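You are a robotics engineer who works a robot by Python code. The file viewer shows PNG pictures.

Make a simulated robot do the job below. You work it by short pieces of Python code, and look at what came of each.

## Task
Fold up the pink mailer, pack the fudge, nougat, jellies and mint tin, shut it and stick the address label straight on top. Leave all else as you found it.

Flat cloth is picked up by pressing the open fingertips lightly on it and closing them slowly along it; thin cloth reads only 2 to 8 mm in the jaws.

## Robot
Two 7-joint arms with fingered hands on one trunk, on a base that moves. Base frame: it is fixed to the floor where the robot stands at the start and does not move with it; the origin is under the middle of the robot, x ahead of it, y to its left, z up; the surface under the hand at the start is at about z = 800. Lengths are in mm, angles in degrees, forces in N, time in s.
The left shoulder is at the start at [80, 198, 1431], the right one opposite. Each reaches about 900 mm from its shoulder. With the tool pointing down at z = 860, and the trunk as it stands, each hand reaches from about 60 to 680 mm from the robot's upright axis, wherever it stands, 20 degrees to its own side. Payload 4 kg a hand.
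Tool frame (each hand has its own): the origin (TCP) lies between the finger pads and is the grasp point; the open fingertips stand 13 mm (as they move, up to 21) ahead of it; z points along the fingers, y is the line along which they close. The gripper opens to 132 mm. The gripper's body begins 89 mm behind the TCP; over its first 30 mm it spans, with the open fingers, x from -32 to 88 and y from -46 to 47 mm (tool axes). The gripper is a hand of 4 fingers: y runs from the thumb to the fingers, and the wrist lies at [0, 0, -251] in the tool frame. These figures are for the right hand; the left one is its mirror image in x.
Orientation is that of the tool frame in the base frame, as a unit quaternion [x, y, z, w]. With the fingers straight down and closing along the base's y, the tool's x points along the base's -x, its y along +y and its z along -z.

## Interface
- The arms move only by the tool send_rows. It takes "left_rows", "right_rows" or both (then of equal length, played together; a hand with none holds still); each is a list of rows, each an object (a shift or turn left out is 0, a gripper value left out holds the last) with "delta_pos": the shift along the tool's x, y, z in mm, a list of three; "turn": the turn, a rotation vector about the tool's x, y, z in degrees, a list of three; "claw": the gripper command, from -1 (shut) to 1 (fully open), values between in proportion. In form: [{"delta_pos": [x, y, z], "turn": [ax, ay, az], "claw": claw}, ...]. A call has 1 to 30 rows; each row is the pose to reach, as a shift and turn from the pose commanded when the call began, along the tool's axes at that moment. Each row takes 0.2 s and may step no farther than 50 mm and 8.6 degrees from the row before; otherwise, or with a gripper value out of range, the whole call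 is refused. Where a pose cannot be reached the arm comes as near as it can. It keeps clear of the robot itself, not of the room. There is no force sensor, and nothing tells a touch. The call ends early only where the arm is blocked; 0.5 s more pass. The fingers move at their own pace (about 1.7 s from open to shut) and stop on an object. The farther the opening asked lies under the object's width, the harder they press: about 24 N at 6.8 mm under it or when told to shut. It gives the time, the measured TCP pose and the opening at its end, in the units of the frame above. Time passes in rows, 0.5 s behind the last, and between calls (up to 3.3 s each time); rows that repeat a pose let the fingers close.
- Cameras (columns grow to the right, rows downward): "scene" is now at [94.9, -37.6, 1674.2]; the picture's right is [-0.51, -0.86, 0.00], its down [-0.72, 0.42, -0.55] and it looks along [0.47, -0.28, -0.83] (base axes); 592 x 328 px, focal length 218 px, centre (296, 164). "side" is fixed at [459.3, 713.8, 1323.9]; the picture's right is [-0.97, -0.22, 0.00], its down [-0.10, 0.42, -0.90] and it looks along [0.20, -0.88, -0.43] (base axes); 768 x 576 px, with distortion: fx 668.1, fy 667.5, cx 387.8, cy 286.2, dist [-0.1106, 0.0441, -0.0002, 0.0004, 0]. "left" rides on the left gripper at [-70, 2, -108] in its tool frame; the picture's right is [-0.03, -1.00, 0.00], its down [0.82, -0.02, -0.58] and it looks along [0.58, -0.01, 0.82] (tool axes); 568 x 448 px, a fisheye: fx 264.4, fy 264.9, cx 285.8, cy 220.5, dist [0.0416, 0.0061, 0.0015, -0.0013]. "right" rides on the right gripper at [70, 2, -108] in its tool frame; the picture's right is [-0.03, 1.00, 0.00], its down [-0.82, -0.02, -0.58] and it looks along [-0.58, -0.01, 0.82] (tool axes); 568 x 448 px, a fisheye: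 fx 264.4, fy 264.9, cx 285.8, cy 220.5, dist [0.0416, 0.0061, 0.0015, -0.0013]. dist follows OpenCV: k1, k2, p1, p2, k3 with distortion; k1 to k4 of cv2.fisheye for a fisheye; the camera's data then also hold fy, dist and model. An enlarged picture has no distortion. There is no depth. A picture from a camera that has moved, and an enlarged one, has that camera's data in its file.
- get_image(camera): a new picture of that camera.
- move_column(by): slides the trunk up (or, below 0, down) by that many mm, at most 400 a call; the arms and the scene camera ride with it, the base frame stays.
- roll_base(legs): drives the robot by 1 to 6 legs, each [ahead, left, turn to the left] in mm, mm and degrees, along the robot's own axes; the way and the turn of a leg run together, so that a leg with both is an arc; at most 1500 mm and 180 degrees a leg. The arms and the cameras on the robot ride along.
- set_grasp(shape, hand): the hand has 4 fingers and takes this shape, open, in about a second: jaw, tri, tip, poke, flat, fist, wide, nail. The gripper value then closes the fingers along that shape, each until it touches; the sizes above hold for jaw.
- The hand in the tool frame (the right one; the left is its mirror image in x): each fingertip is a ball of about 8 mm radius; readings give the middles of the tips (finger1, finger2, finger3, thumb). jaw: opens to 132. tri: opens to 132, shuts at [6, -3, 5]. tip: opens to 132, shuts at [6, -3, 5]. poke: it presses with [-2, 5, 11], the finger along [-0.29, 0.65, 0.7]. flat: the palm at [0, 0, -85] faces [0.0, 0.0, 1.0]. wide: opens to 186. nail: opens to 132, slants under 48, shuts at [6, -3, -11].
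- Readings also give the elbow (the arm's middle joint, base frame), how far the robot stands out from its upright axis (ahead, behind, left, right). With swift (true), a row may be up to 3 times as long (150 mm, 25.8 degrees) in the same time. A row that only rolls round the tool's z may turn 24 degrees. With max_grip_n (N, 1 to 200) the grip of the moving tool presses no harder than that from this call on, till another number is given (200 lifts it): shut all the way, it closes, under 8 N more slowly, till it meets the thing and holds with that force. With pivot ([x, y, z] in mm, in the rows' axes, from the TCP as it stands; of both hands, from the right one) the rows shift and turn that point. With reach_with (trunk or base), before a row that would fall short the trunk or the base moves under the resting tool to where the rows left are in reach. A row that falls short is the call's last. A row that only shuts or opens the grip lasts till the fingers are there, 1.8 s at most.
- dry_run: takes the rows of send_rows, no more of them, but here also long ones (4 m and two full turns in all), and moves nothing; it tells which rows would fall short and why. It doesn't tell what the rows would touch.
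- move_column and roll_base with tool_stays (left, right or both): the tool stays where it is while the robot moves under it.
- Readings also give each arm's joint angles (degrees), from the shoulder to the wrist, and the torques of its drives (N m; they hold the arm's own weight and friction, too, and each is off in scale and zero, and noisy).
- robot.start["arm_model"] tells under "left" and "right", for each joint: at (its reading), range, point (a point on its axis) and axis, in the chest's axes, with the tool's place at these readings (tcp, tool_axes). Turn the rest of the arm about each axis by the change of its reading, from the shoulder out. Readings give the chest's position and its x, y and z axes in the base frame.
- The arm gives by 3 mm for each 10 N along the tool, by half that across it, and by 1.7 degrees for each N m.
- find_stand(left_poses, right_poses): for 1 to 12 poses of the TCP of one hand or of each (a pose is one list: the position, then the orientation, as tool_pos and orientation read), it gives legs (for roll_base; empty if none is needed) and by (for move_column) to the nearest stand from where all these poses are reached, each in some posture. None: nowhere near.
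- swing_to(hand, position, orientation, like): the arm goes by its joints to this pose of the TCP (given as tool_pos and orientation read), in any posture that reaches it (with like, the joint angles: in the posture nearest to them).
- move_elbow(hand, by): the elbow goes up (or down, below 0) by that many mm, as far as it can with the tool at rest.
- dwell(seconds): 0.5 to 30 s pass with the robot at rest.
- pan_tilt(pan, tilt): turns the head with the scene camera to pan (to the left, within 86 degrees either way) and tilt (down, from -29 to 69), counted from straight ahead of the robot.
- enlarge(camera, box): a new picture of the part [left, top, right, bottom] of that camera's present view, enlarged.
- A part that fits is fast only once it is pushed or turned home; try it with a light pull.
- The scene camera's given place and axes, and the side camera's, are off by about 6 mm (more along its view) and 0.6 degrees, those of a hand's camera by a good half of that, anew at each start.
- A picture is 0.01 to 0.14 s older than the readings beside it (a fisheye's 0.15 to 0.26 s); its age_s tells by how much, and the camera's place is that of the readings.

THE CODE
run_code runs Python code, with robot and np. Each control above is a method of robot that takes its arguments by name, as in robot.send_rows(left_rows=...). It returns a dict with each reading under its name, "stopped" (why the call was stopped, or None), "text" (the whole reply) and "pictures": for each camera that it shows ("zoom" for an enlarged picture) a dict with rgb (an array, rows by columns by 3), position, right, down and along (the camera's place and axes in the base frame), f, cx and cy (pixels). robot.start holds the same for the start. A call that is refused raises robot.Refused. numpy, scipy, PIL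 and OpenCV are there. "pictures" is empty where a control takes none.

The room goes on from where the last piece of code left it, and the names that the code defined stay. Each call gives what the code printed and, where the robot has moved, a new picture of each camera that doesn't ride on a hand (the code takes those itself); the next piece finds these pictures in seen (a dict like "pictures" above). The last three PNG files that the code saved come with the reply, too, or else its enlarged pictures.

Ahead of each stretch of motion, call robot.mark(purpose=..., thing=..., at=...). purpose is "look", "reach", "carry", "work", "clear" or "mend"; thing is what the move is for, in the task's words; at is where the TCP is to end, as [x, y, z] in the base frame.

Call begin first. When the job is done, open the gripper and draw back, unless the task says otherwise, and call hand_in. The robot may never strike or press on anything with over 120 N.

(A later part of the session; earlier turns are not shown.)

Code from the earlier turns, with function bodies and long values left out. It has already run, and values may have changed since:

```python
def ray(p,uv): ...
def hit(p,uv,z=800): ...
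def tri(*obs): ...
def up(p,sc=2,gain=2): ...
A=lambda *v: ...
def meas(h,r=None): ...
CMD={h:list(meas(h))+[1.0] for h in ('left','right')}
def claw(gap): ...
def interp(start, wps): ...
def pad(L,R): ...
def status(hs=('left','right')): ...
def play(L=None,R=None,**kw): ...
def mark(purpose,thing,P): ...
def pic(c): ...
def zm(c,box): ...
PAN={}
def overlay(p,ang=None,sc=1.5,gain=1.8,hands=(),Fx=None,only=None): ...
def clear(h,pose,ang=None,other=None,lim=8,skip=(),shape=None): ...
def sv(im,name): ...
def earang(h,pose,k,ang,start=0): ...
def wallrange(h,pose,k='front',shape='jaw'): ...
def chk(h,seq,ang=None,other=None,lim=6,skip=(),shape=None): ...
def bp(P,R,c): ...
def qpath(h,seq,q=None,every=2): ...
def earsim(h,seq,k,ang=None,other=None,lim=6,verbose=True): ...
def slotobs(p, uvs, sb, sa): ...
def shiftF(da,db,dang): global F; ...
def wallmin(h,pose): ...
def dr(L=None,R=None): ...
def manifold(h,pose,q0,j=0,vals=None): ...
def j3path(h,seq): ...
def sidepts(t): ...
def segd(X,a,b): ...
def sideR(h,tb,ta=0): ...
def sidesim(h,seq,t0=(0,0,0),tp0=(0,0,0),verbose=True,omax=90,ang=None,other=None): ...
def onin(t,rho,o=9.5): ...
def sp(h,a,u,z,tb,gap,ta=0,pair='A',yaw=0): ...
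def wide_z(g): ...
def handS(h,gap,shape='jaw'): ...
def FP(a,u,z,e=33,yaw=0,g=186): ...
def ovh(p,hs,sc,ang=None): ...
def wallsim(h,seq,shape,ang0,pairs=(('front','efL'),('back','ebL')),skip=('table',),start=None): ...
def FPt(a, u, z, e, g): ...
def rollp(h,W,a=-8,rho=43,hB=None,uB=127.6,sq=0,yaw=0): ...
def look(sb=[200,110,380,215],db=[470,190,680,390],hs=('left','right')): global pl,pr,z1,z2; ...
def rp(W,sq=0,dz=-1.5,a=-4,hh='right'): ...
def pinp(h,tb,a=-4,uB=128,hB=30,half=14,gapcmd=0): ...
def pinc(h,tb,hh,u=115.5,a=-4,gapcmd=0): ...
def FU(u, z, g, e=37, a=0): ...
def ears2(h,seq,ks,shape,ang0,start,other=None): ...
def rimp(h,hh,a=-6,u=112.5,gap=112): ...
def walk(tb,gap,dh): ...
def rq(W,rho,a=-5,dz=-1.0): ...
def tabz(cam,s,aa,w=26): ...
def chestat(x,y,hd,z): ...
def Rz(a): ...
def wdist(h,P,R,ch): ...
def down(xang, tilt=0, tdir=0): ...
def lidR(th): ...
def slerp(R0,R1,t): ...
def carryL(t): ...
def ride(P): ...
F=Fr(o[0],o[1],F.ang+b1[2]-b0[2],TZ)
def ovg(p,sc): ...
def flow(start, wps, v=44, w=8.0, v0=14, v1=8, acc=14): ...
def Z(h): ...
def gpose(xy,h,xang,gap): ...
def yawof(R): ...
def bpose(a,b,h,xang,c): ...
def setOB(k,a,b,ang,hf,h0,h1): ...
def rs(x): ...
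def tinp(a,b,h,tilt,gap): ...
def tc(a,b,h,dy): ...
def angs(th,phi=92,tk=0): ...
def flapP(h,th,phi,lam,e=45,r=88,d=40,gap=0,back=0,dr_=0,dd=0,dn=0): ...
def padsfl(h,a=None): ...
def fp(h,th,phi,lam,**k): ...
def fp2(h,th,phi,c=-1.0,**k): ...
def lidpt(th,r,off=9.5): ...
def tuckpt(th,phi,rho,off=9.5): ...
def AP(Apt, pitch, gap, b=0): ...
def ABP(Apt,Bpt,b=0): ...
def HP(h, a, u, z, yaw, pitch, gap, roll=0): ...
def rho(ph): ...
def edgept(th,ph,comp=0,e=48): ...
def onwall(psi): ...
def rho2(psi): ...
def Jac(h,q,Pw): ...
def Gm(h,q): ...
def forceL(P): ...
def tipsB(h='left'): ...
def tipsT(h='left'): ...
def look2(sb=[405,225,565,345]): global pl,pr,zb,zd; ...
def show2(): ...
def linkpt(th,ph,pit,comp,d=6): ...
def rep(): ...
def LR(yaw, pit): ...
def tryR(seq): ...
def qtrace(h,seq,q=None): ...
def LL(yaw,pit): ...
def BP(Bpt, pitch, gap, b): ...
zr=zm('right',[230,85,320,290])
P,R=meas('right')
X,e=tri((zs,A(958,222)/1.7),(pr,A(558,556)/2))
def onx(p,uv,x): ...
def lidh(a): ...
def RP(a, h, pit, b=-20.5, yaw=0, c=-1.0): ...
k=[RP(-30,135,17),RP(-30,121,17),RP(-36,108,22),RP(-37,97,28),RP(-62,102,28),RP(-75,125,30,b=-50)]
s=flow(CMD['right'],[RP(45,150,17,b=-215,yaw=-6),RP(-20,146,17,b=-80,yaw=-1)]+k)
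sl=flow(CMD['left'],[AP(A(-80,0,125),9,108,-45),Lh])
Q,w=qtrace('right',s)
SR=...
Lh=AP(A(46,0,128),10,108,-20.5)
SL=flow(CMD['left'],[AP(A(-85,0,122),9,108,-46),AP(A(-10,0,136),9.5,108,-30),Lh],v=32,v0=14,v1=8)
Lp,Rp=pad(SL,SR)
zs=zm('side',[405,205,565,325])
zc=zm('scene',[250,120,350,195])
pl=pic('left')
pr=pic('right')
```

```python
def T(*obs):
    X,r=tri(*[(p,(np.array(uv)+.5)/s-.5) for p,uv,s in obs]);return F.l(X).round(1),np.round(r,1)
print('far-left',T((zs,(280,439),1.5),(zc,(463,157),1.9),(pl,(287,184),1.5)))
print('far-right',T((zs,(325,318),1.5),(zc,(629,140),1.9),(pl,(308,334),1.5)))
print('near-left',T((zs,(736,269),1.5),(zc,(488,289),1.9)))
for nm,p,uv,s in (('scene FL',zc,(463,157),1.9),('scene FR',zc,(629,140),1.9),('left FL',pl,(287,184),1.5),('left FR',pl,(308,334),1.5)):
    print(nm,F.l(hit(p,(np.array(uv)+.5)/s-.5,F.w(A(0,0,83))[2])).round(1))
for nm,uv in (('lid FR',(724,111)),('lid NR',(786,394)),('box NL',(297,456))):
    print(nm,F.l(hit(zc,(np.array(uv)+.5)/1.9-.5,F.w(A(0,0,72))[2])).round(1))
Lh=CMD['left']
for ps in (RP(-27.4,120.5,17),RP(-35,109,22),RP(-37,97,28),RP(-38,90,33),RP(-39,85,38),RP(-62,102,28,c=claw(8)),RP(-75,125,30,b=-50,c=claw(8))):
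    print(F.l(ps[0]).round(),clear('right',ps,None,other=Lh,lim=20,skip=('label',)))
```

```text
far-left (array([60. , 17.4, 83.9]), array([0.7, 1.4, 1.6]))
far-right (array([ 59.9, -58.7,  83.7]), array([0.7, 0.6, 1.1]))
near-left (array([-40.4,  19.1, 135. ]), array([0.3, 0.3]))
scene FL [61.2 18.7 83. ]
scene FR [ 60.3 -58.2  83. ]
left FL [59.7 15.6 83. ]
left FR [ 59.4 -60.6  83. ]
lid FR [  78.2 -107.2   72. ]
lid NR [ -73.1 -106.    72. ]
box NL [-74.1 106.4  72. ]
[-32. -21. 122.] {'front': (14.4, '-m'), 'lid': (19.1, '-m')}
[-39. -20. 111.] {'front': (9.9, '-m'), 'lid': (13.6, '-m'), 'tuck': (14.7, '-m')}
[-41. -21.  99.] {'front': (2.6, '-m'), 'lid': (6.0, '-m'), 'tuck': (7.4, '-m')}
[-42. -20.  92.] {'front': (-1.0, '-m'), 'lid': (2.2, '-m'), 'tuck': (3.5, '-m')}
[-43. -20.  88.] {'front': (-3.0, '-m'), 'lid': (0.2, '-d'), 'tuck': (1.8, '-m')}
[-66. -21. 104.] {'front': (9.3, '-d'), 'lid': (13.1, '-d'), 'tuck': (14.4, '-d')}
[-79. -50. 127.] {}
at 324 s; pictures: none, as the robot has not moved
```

```python
Rs=flow(CMD['right'],[RP(-27.6,120.5,17),RP(-34.5,109,22),RP(-36.5,98.5,28)],v=9,w=3,v0=5,v1=4,acc=4)
Ls=flow(CMD['left'],[AP(A(41,0,94),10,108,-20.5)],v=8,w=3,v0=4,v1=4,acc=3)
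print(len(Rs),len(Ls));Ls,Rs=pad(Ls,Rs)
chk('right',Rs,None,Ls,lim=5,skip=('label',));chk('left',Ls,None,Rs,lim=5,skip=('label',))
print(dr(Ls,Rs))
mark('carry','address label',Rs[-1][0])
play(Ls,Rs);status()
zs=zm('side',[405,205,565,325]);zc=zm('scene',[250,120,350,195]);pl=pic('left');pr=pic('right')
sv(overlay(zs,sc=1.5,gain=1.5,only=['lid']),'a.png');sv(overlay(zc,sc=1.9,gain=1.3,only=['lid']),'b.png')
sv(np.hstack([overlay(pl,sc=1.5,gain=1.5,only=['lid']),overlay(pr,sc=1.5,gain=1.5,only=['lid'])]),'c.png')
```

```text
6 5
5 [-40. -20. 101.] {'front': (4.0, '-m')}
every row is in reach
NOTE ["left joints allow a turn about the tool's z of: [60.0, -290.0]", "right joints allow a turn about the tool's z of: [110.0, -250.0]"]
left tcp [100.8 -21.2 110.4] err [-0.4 -0.7  0.7] rot err [-0.1  0.2 -0.2] gap 107.4 q [-23.6, 21.3, 46.4, 30.7, 30.1, -109.2, -114.0]
    tips [[40.7, -2.7, 95.1], [41.4, -38.7, 94.4], [162.5, -39.4, 116.0], [163.4, -3.3, 115.7]] 
    tool [[-18.3, 61.9, 4.8], [17.7, 61.2, 5.7], [17.9, -61.8, 5.0], [-18.2, -62.5, 5.4]] tq [-0.02, 15.63, 18.42, 5.59, 0.04, -0.05, 0.01]
right tcp [-39.9 -19.  102. ] err [0.6 1.5 1.4] rot err [0.1 0.2 0.2] gap 0.0 q [-38.2, -34.7, 26.3, 104.0, -25.8, -51.8, 59.5]
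    tips [[-33.9, -0.9, 105.8], [-33.2, -38.4, 105.2], [-38.9, -36.7, 95.8], [-38.7, -0.7, 95.9]] 
    tool [[18.1, 6.2, 3.5], [-19.4, 6.0, 4.3], [-17.7, -5.0, 3.7], [18.3, -4.8, 4.0]] tq [0.0, 2.95, 5.9, 4.76, -0.48, 0.37, 0.12]
clock 326.1 chest [32.5, -228.8, 1335.6]
at 326 s; pictures: scene, side, a.png, b.png, c.png
```

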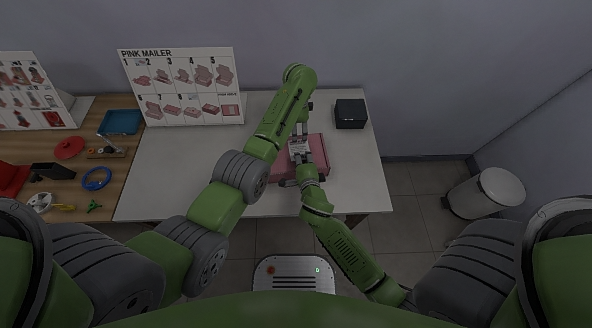

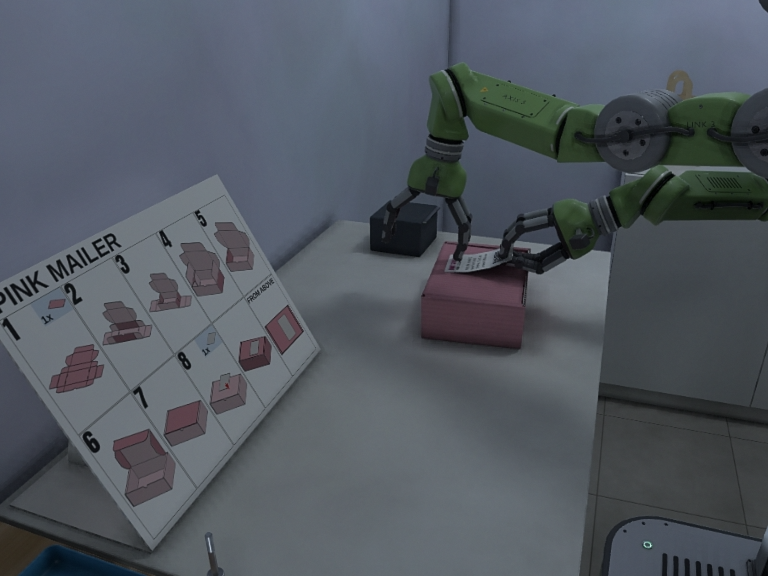

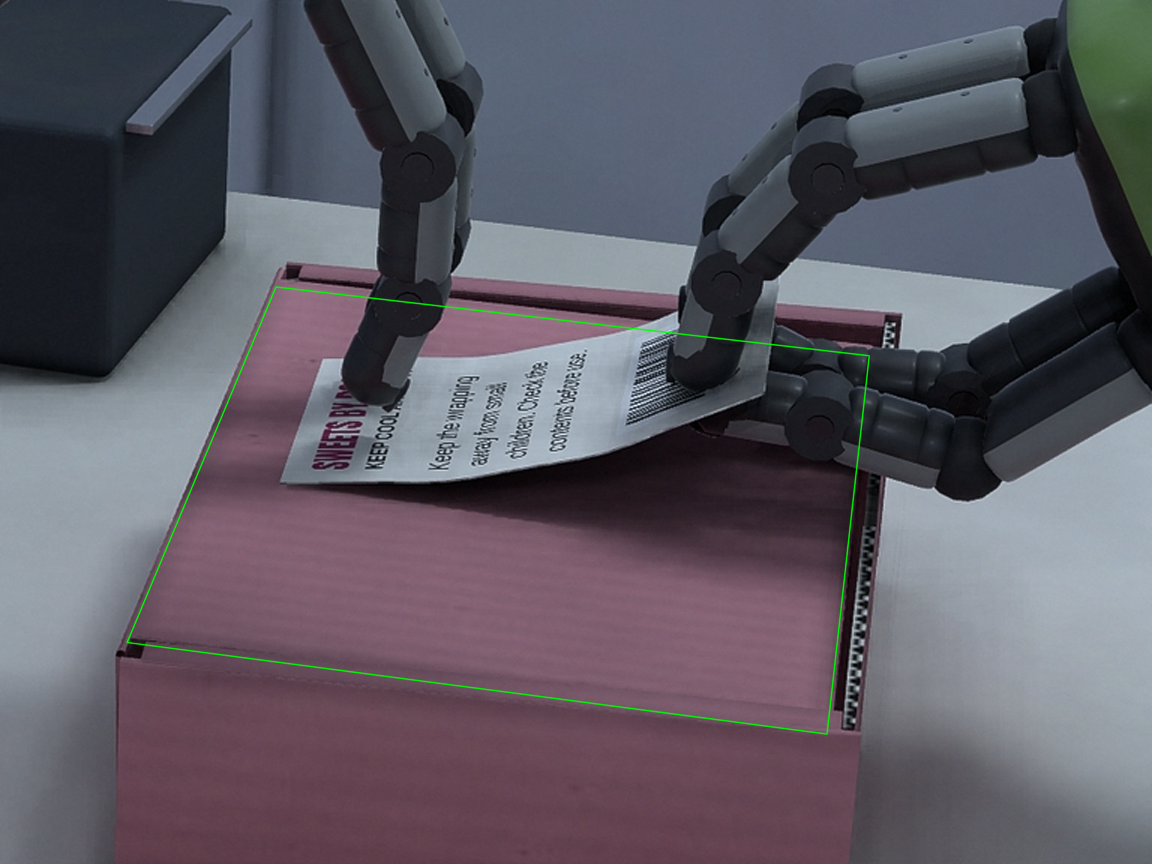

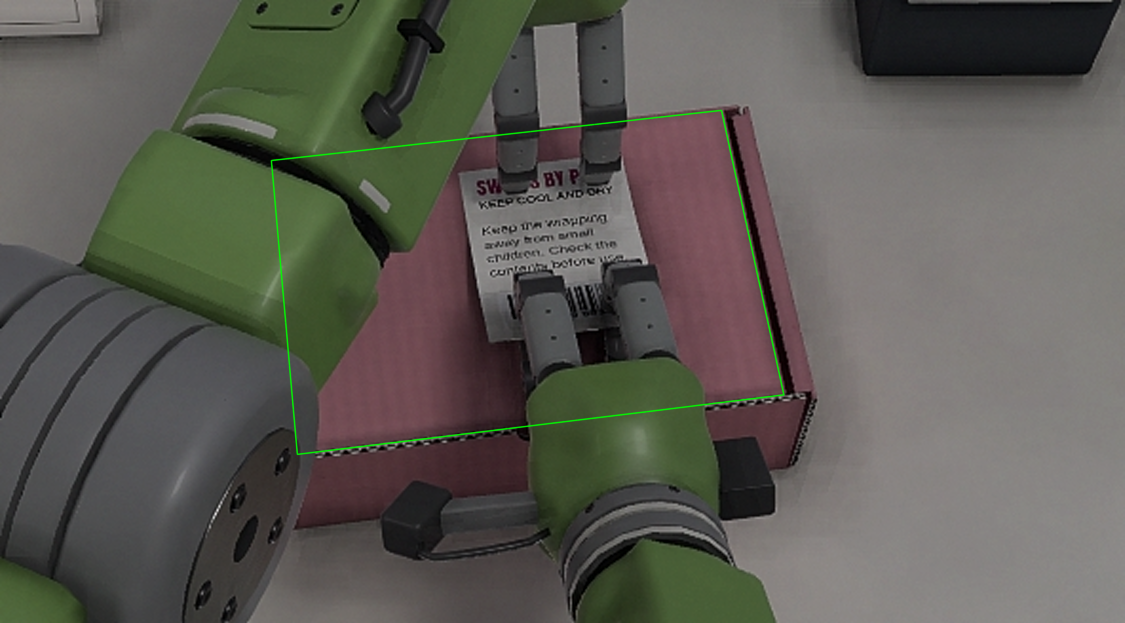

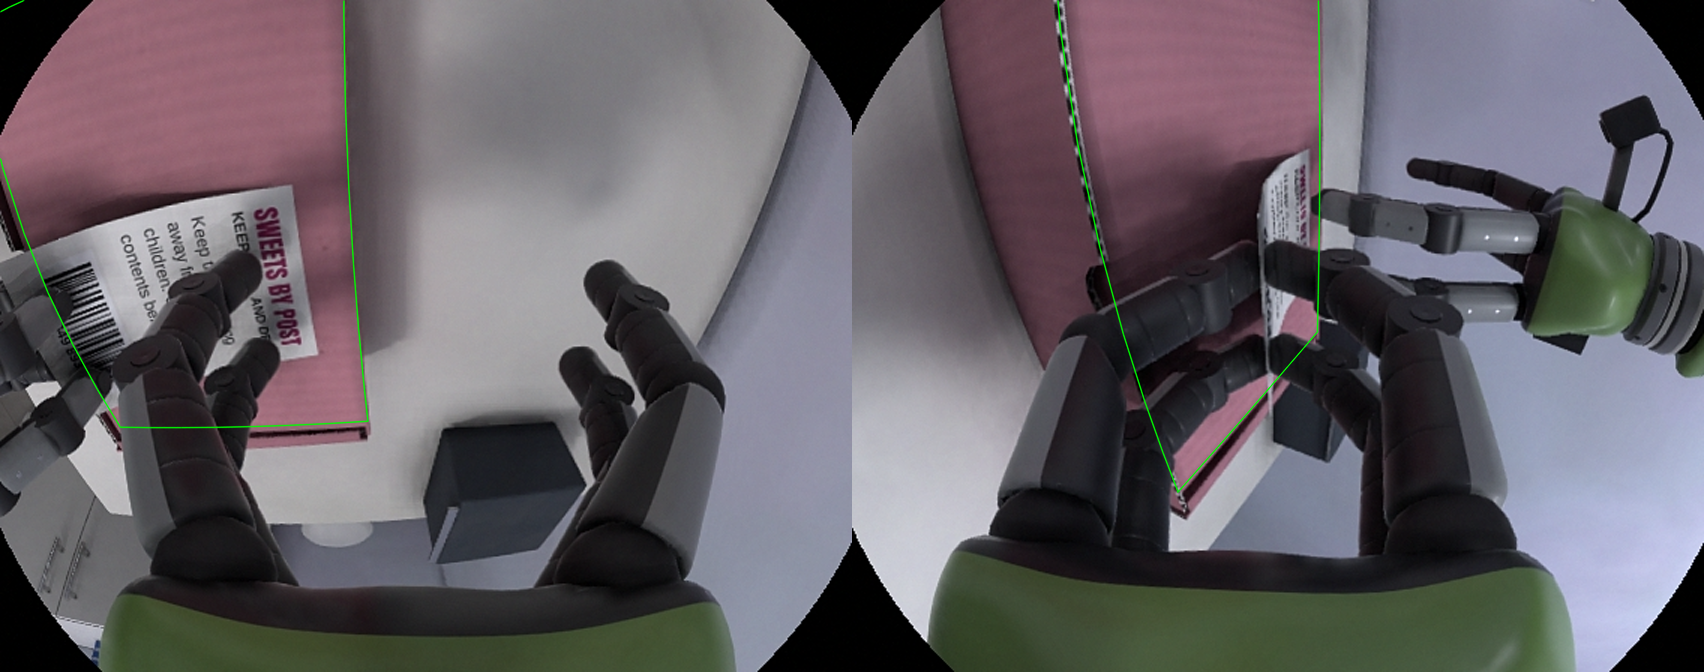

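```python
print('far-left',T((zs,(281,482),1.5),(zc,(459,172),1.9),(pl,(292,185),1.5),(pr,(1309-852,149),1.5)))
print('far-right',T((zs,(322,359),1.5),(pl,(317,354),1.5)))
print('near-left',T((zs,(765,393),1.5),(zc,(489,342),1.9)))
for nm,p,uv,s in (('side FL',zs,(281,482),1.5),('side FR',zs,(322,359),1.5),('scene FL',zc,(459,172),1.9),('left FL',pl,(292,185),1.5),('left FR',pl,(317,354),1.5)):
    print(nm,F.l(hit(p,(np.array(uv)+.5)/s-.5,F.w(A(0,0,74))[2])).round(1))
forceL(F.w(A(41,-20.5,90)))
Lp=AP(A(40.5,0,76.5),10,108,-20.5)
print(clear('left',Lp,None,other=CMD['right'],lim=10,skip=('label',)))
for g in (4,6,8,10,14):
    for ps in (RP(-36.5,98.5+g/2,28,c=claw(g)),RP(-48,101+g/2,28,c=claw(g)),RP(-62,104+g/2,28,c=claw(g)),RP(-80,115+g/2,28,c=claw(g))):
        print(g,F.l(ps[0]).round(),clear('right',ps,None,other=Lp,lim=12,skip=('label','tuck')),end=' | ')
    print()
```

```text
far-left (array([59.1, 20.8, 73.8]), array([0.4, 0.4, 1.8, 1.6]))
far-right (array([ 59.9, -56.2,  73.4]), array([0.4, 0.4]))
near-left (array([-49.2,  20.3, 106.4]), array([0.2, 0.2]))
side FL [58.7 21.2 74. ]
side FR [ 60.  -54.4  74. ]
scene FL [59.3 21.1 74. ]
left FL [59.2 19.  74. ]
left FR [ 59.6 -56.   74. ]
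L force on box [0.2 0.2 0.6] res [-0.09 -0.48 -0.04  0.23 -0.04 -0.   -0.01]
{'lid': (-4.2, '+tip')}
4 [-40. -21. 103.] {'front': (4.9, '-m'), 'lid': (8.3, '-m')} | 4 [-52. -21. 105.] {'front': (8.8, '-m')} | 4 [-66. -21. 108.] {} | 4 [-84. -21. 119.] {} | 
6 [-40. -21. 104.] {'front': (5.5, '-m'), 'lid': (8.7, '-m')} | 6 [-52. -21. 106.] {'front': (9.4, '-m')} | 6 [-66. -21. 109.] {} | 6 [-84. -21. 120.] {} | 
8 [-40. -21. 105.] {'front': (6.0, '-m'), 'lid': (9.2, '-m')} | 8 [-52. -21. 107.] {'front': (9.9, '-m')} | 8 [-66. -21. 110.] {} | 8 [-84. -21. 121.] {} | 
10 [-40. -21. 106.] {'front': (6.5, '-m'), 'lid': (9.7, '-m')} | 10 [-52. -21. 108.] {'front': (10.5, '-m')} | 10 [-66. -21. 111.] {} | 10 [-84. -21. 122.] {} | 
14 [-40. -21. 108.] {'front': (7.3, '-m'), 'lid': (10.7, '-m')} | 14 [-52. -21. 110.] {'front': (11.5, '-d')} | 14 [-66. -21. 113.] {} | 14 [-84. -21. 124.] {} |
at 326 s; pictures: none, as the robot has not moved
```

```python
Lp=AP(A(40.5,0,76.0),10,108,-18.5)
Ls=interp(CMD['left'],[AP(A(40.7,0,85),10,108,-18.5)+(9,),AP(A(40.5,0,80),10,108,-18.5)+(5,),Lp+(2.1,)])
mark('work','address label',Lp[0])
play(Ls,None);status();forceL(F.w(A(41,-18.5,74)))
zs=zm('side',[405,205,565,325]);pl=pic('left');pr=pic('right')
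sv(overlay(zs,sc=1.5,gain=1.5,only=['lid']),'a.png')
sv(np.hstack([overlay(pl,sc=1.5,gain=1.5,only=['lid']),overlay(pr,sc=1.5,gain=1.5,only=['lid'])]),'c.png')
```

```text
NOTE ["left joints allow a turn about the tool's z of: [60.0, -290.0]"]
left tcp [100.3 -19.   97.4] err [-0.4 -0.5  5.7] rot err [-0.3  0.6 -0.3] gap 107.4 q [-23.3, 21.6, 44.6, 30.4, 29.6, -107.3, -115.3]
    tips [[40.2, -0.5, 82.5], [39.4, -37.0, 82.5], [162.0, -37.3, 102.7], [163.0, -1.2, 102.2]] 
    tool [[-18.3, 61.9, 4.8], [18.2, 62.5, 4.8], [17.9, -61.8, 5.0], [-18.2, -62.5, 5.4]] tq [0.0, 10.66, 11.52, 3.13, 0.14, 0.34, 0.04]
right tcp [-39.9 -19.  102. ] err [0.6 1.5 1.4] rot err [0.1 0.2 0.2] gap 0.0 q [-38.1, -34.6, 26.2, 103.9, -25.7, -51.8, 59.4]
    tips [[-33.9, -0.9, 105.8], [-33.2, -38.4, 105.2], [-38.9, -36.7, 95.8], [-38.7, -0.7, 95.9]] 
    tool [[18.1, 6.2, 3.5], [-19.4, 6.0, 4.3], [-17.7, -5.0, 3.7], [18.3, -4.8, 4.0]] tq [0.4, 3.37, 5.96, 5.07, -0.4, 0.56, 0.02]
clock 327.4 chest [30.9, -228.8, 1337.1]
L force on box [  1.4  -0.9 -11.1] res [-0.26 -0.91  1.89 -0.31 -0.16  0.05  0.03]
at 327 s; pictures: scene, side, a.png, c.png
```

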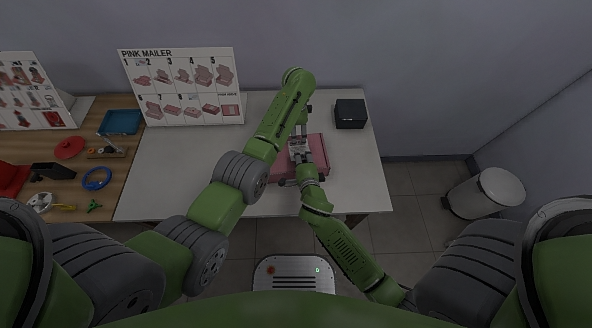

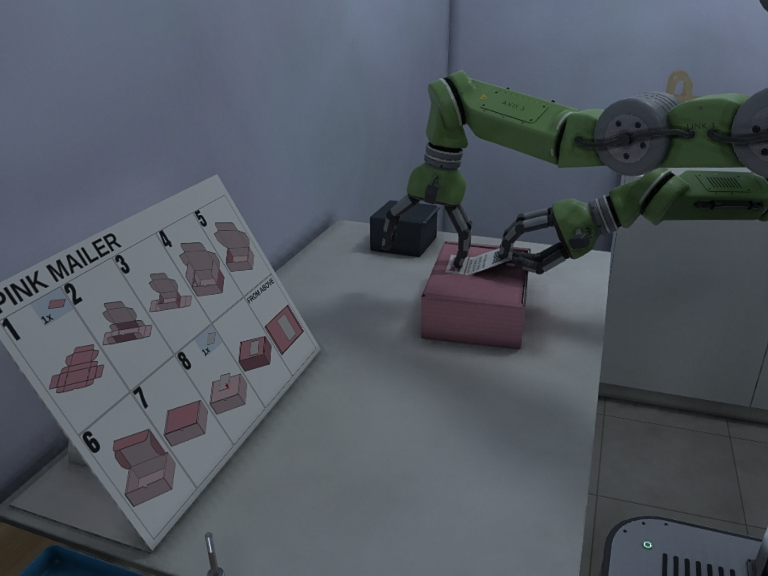

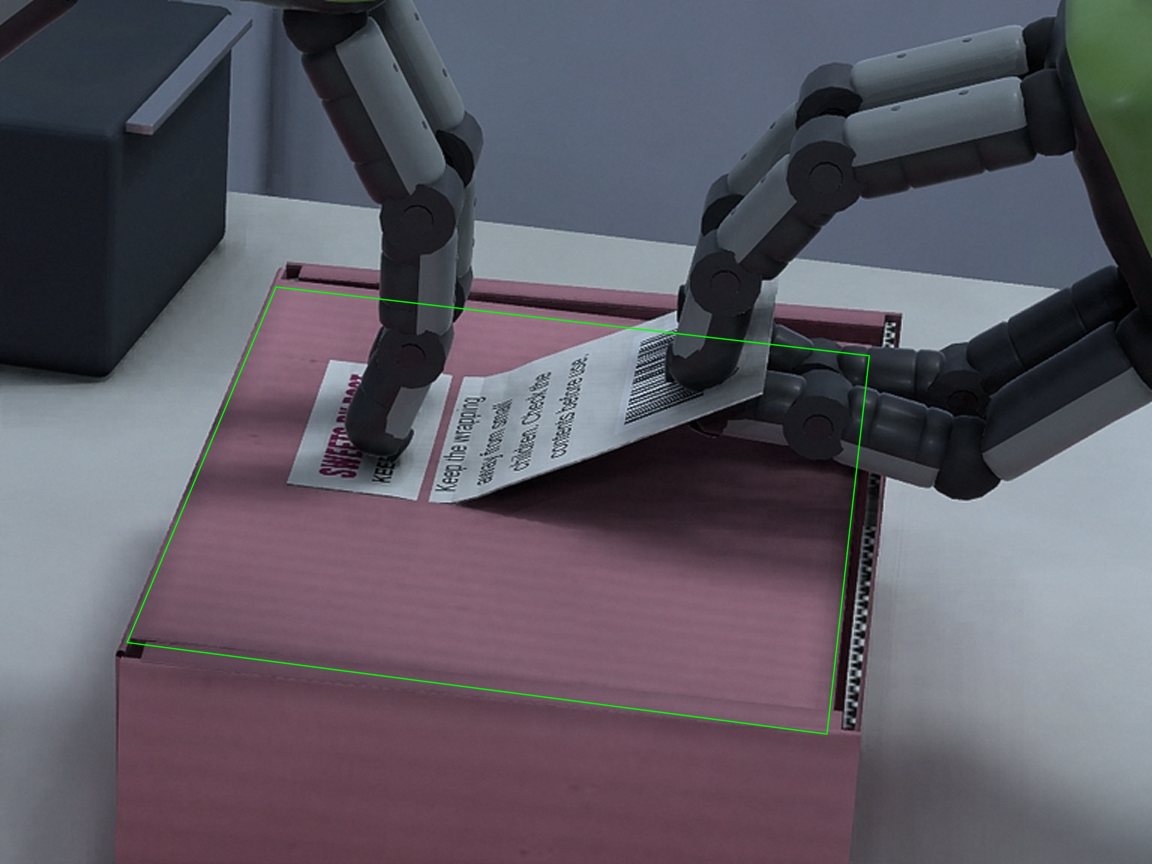

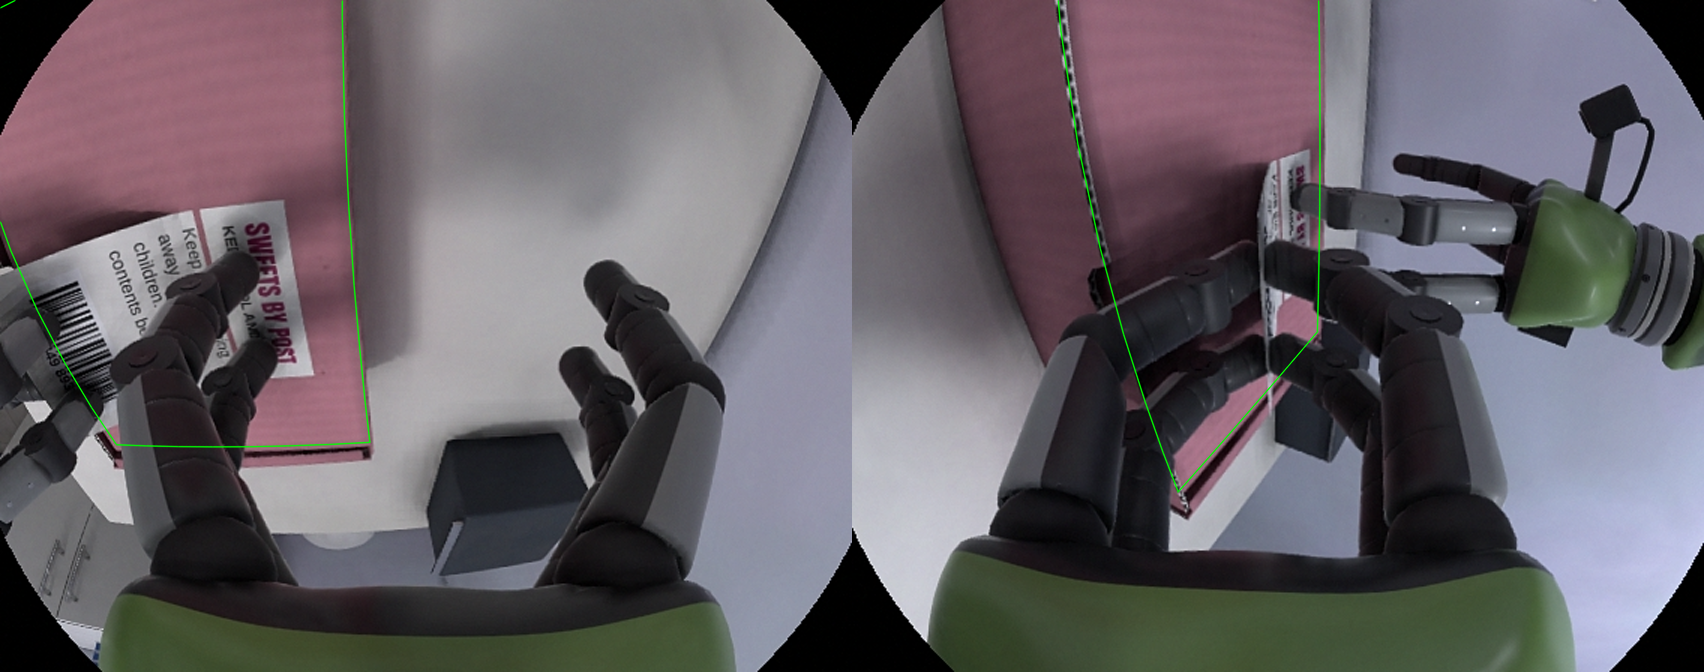

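```python
g=claw(11)
Rs=interp(CMD['right'],[RP(-36,102,28,c=g)+(5,1),RP(-36,102,28,c=g)+(5,1)])
Rs+=flow(Rs[-1],[RP(-50,109,28,c=g),RP(-63,116,28,c=g),RP(-76,134,30,b=-55,c=claw(20)),RP(-75,185,36,b=-150,c=claw(90)),RP(-60,220,42,b=-240,c=1.0)],v=36,w=6,v0=5,v1=10,acc=4)
print(len(Rs));print([F.l(p[0]).round().tolist() for p in Rs])
chk('right',Rs,None,CMD['left'],lim=7,skip=('label',))
print(dr(None,Rs));qpath('right',Rs)
```

```text
16
[[-40.0, -21.0, 104.0], [-40.0, -21.0, 104.0], [-46.0, -20.0, 107.0], [-55.0, -20.0, 112.0], [-67.0, -21.0, 118.0], [-76.0, -33.0, 127.0], [-80.0, -52.0, 135.0], [-80.0, -74.0, 147.0], [-80.0, -99.0, 161.0], [-79.0, -127.0, 176.0], [-79.0, -154.0, 189.0], [-76.0, -178.0, 200.0], [-73.0, -198.0, 208.0], [-69.0, -216.0, 215.0], [-66.0, -229.0, 219.0], [-63.0, -240.0, 223.0]]
Traceback (most recent call last):
  File "code251", line 5, in <module>
    chk('right',Rs,None,CMD['left'],lim=7,skip=('label',))
    ~~~^^^^^^^^^^^^^^^^^^^^^^^^^^^^^^^^^^^^^^^^^^^^^^^^^^^
  File "code73", line 5, in chk
    c=clear(h,p,ang,other=o,lim=lim,skip=skip,shape=shape)
  File "code27", line 81, in clear
    o='left' if h=='right' else 'right';X2,r2,n2=handW(o,other[0],other[1],(other[2]+1)*66,SHAPE[o])
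                                                 ~~~~~^^^^^^^^^^^^^^^^^^^^^^^^^^^^^^^^^^^^^^^^^^^^^^
  File "code27", line 50, in handW
    Sx,nm=handS(h,gap,shape);return F.l(P+Sx[:,:3]@R.T),Sx[:,3],nm
                                          ~~~~~~~~^~~~
ValueError: matmul: Input operand 1 does not have enough dimensions (has 0, gufunc core with signature (n?,k),(k,m?)->(n?,m?) requires 1)
at 327 s; pictures: none, as the robot has not moved
```

```python
chk('right',Rs,None,tuple(CMD['left']),lim=7,skip=('label',))
print(dr(None,Rs));qpath('right',Rs)
```

```text
0 [-40. -21. 104.] {'front': (4.7, '-m')}
1 [-40. -21. 104.] {'front': (4.7, '-m')}
every row is in reach
right q min [-42. -49.  26. 104. -27. -96.   6.] max [ 20. -34.  51. 122.  49. -52.  63.] end [ 20. -40.  51. 113.  49. -96.   6.] worst 0.0
at 327 s; pictures: scene, side
```

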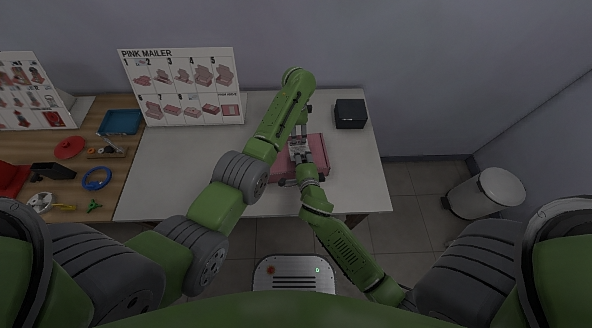

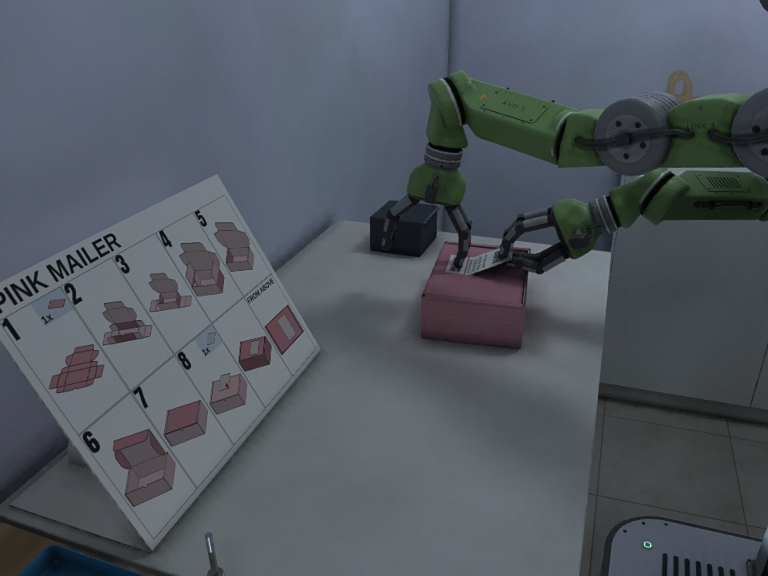

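```python
g=claw(11)
Rs=interp(CMD['right'],[RP(-36,102,28,c=g)+(5,1),RP(-36,102,28,c=g)+(5,1)])
Rs+=flow(Rs[-1],[RP(-50,109,28,c=g),RP(-66,117.5,28,c=g)],v=12,w=6,v0=5,v1=8,acc=4)
print(len(Rs));qpath('right',Rs)
mark('clear','address label',Rs[-1][0])
play(None,Rs,max_grip_n=200);status();forceL(F.w(A(41,-18.5,74)))
zs=zm('side',[405,205,565,325]);zc=zm('scene',[250,120,350,195]);pl=pic('left');pr=pic('right')
sv(overlay(zs,sc=1.5,gain=1.5,only=['lid']),'a.png');sv(overlay(zc,sc=1.9,gain=1.3,only=['lid']),'b.png')
sv(np.hstack([overlay(pl,sc=1.5,gain=1.5,only=['lid']),overlay(pr,sc=1.5,gain=1.5,only=['lid'])]),'c.png')
```

```text
6
right q min [-42. -40.  26. 104. -27. -56.  59.] max [-38. -34.  27. 110. -25. -52.  64.] end [-42. -40.  27. 110. -27. -56.  64.] worst 0.0
NOTE ["right joints allow a turn about the tool's z of: [110.0, -240.0]"]
left tcp [ 98.9 -19.1  98.2] err [-1.8 -0.6  6.5] rot err [-0.2  1.2 -0.2] gap 108.7 q [-23.1, 22.3, 44.3, 29.8, 30.1, -107.6, -115.2]
    tips [[37.5, -0.8, 83.0], [39.5, -36.1, 83.2], [160.7, -37.2, 102.8], [161.6, -1.1, 102.4]] 
    tool [[-18.2, 63.1, 5.5], [17.1, 61.0, 5.8], [17.9, -61.8, 5.0], [-18.2, -62.5, 5.4]] tq [0.34, 11.24, 11.97, 3.46, -0.18, 0.34, 0.03]
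right tcp [-71.3 -20.7 120.5] err [-1.3 -0.2  0.9] rot err [0.1 0.2 0.2] gap 8.8 q [-42.0, -39.9, 27.3, 109.8, -26.6, -56.2, 63.3]
    tips [[-60.6, -2.3, 128.3], [-60.8, -38.1, 128.4], [-71.8, -38.6, 110.7], [-72.5, -3.4, 110.6]] 
    tool [[18.4, 11.9, 5.8], [-17.4, 11.9, 5.4], [-17.9, -8.9, 4.1], [17.3, -9.3, 3.6]] tq [0.46, 1.6, 5.85, 4.97, -0.54, 0.41, 0.03]
clock 329.8 chest [31.1, -229.2, 1336.2]
L force on box [  2.4  -0.5 -10.7] res [-0.11 -0.88  1.86 -0.32 -0.09  0.06  0.01]
at 330 s; pictures: scene, side, a.png, b.png, c.png
```

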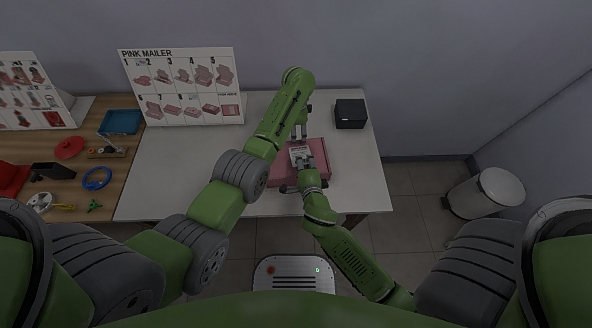

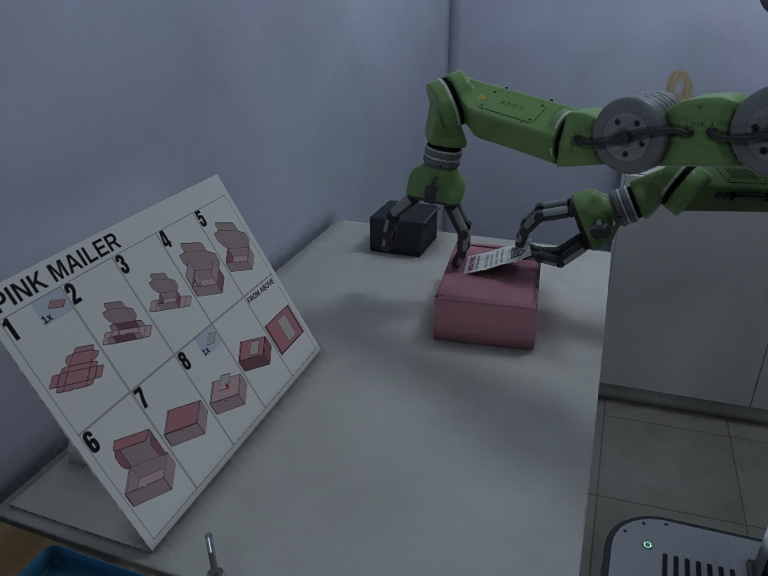

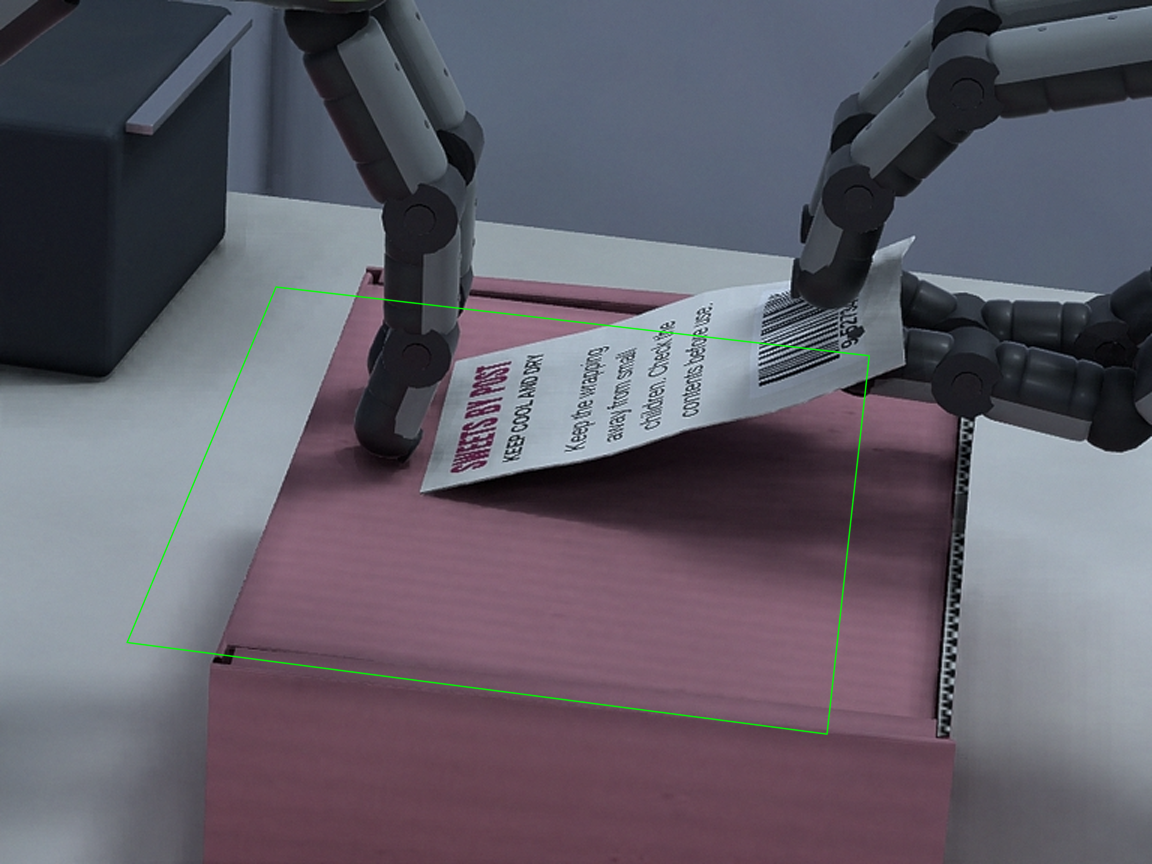

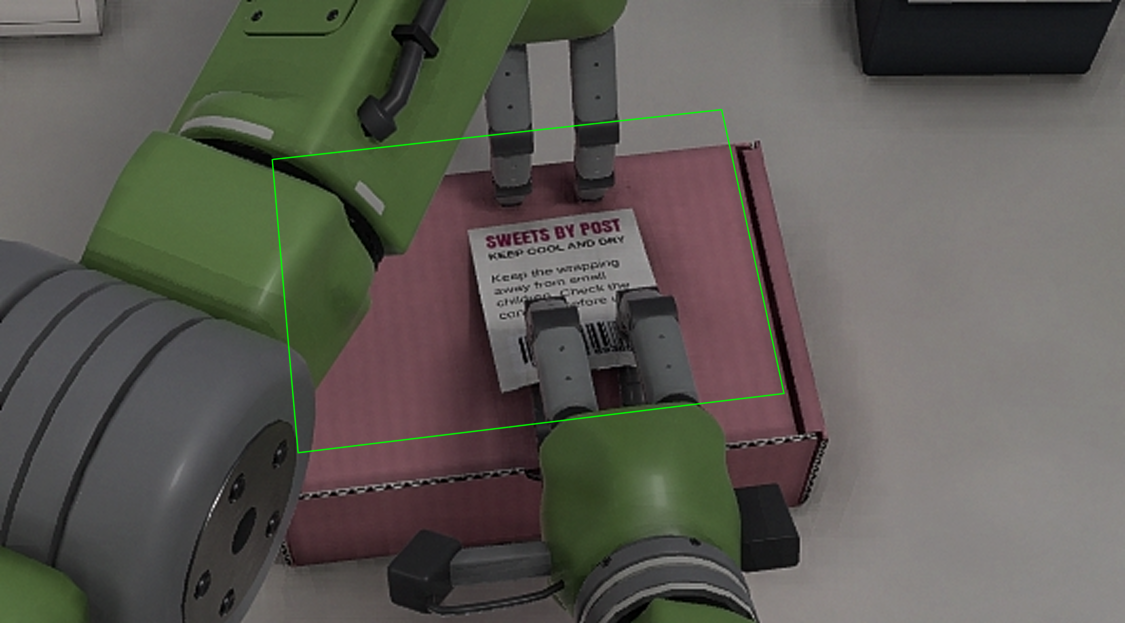

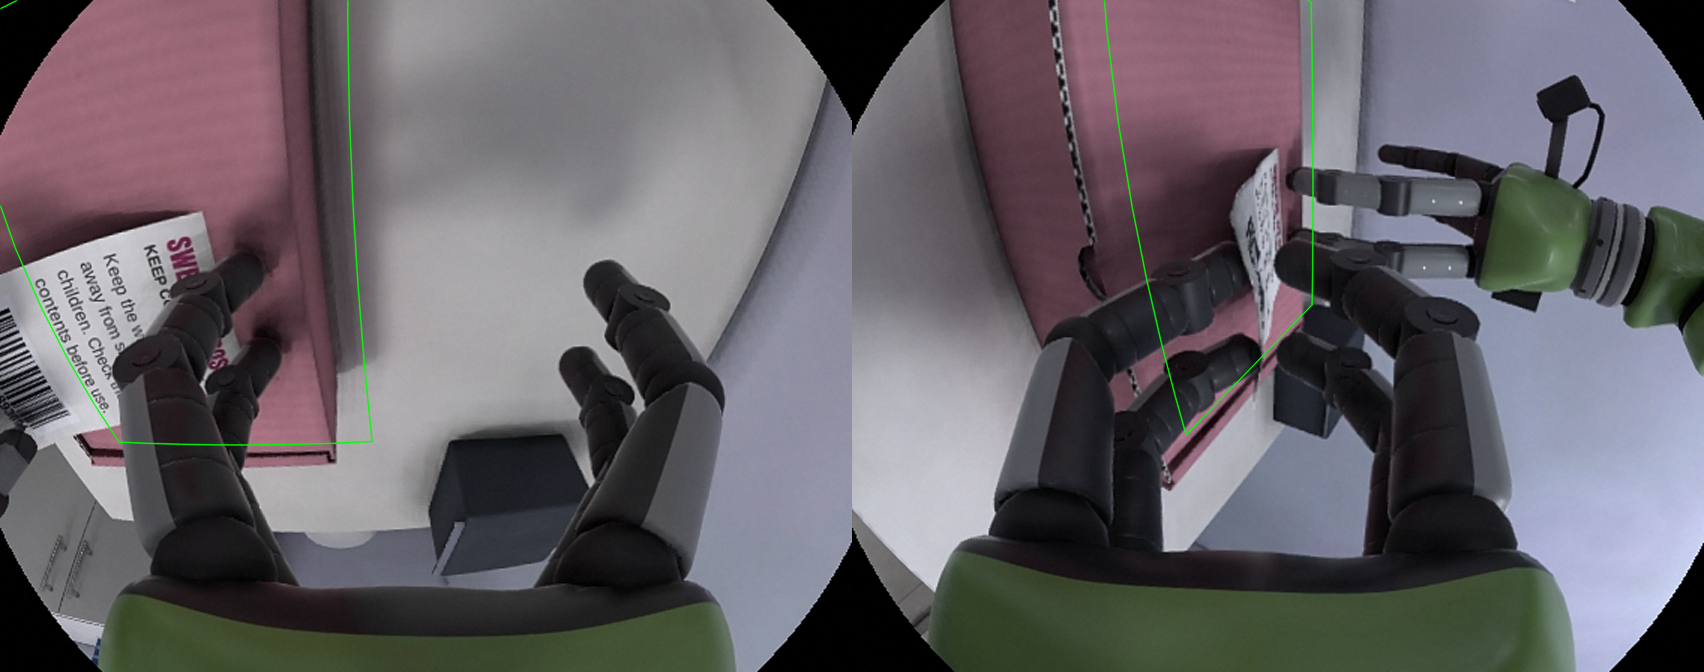

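```python
z1=zm('side',[500,225,560,270]);z2=zm('right',[200,90,340,290]);z3=zm('scene',[290,145,325,175])
sv(up(z1,1.5,1.6),'a.png');sv(up(z2,2,1.8),'b.png');sv(up(z3,1.5,1.5),'c.png')
print(z1['rgb'].shape,z2['rgb'].shape,z3['rgb'].shape)
```

```text
(576, 768, 3) (568, 568, 3) (328, 592, 3)
at 330 s; pictures: a.png, b.png, c.png
```

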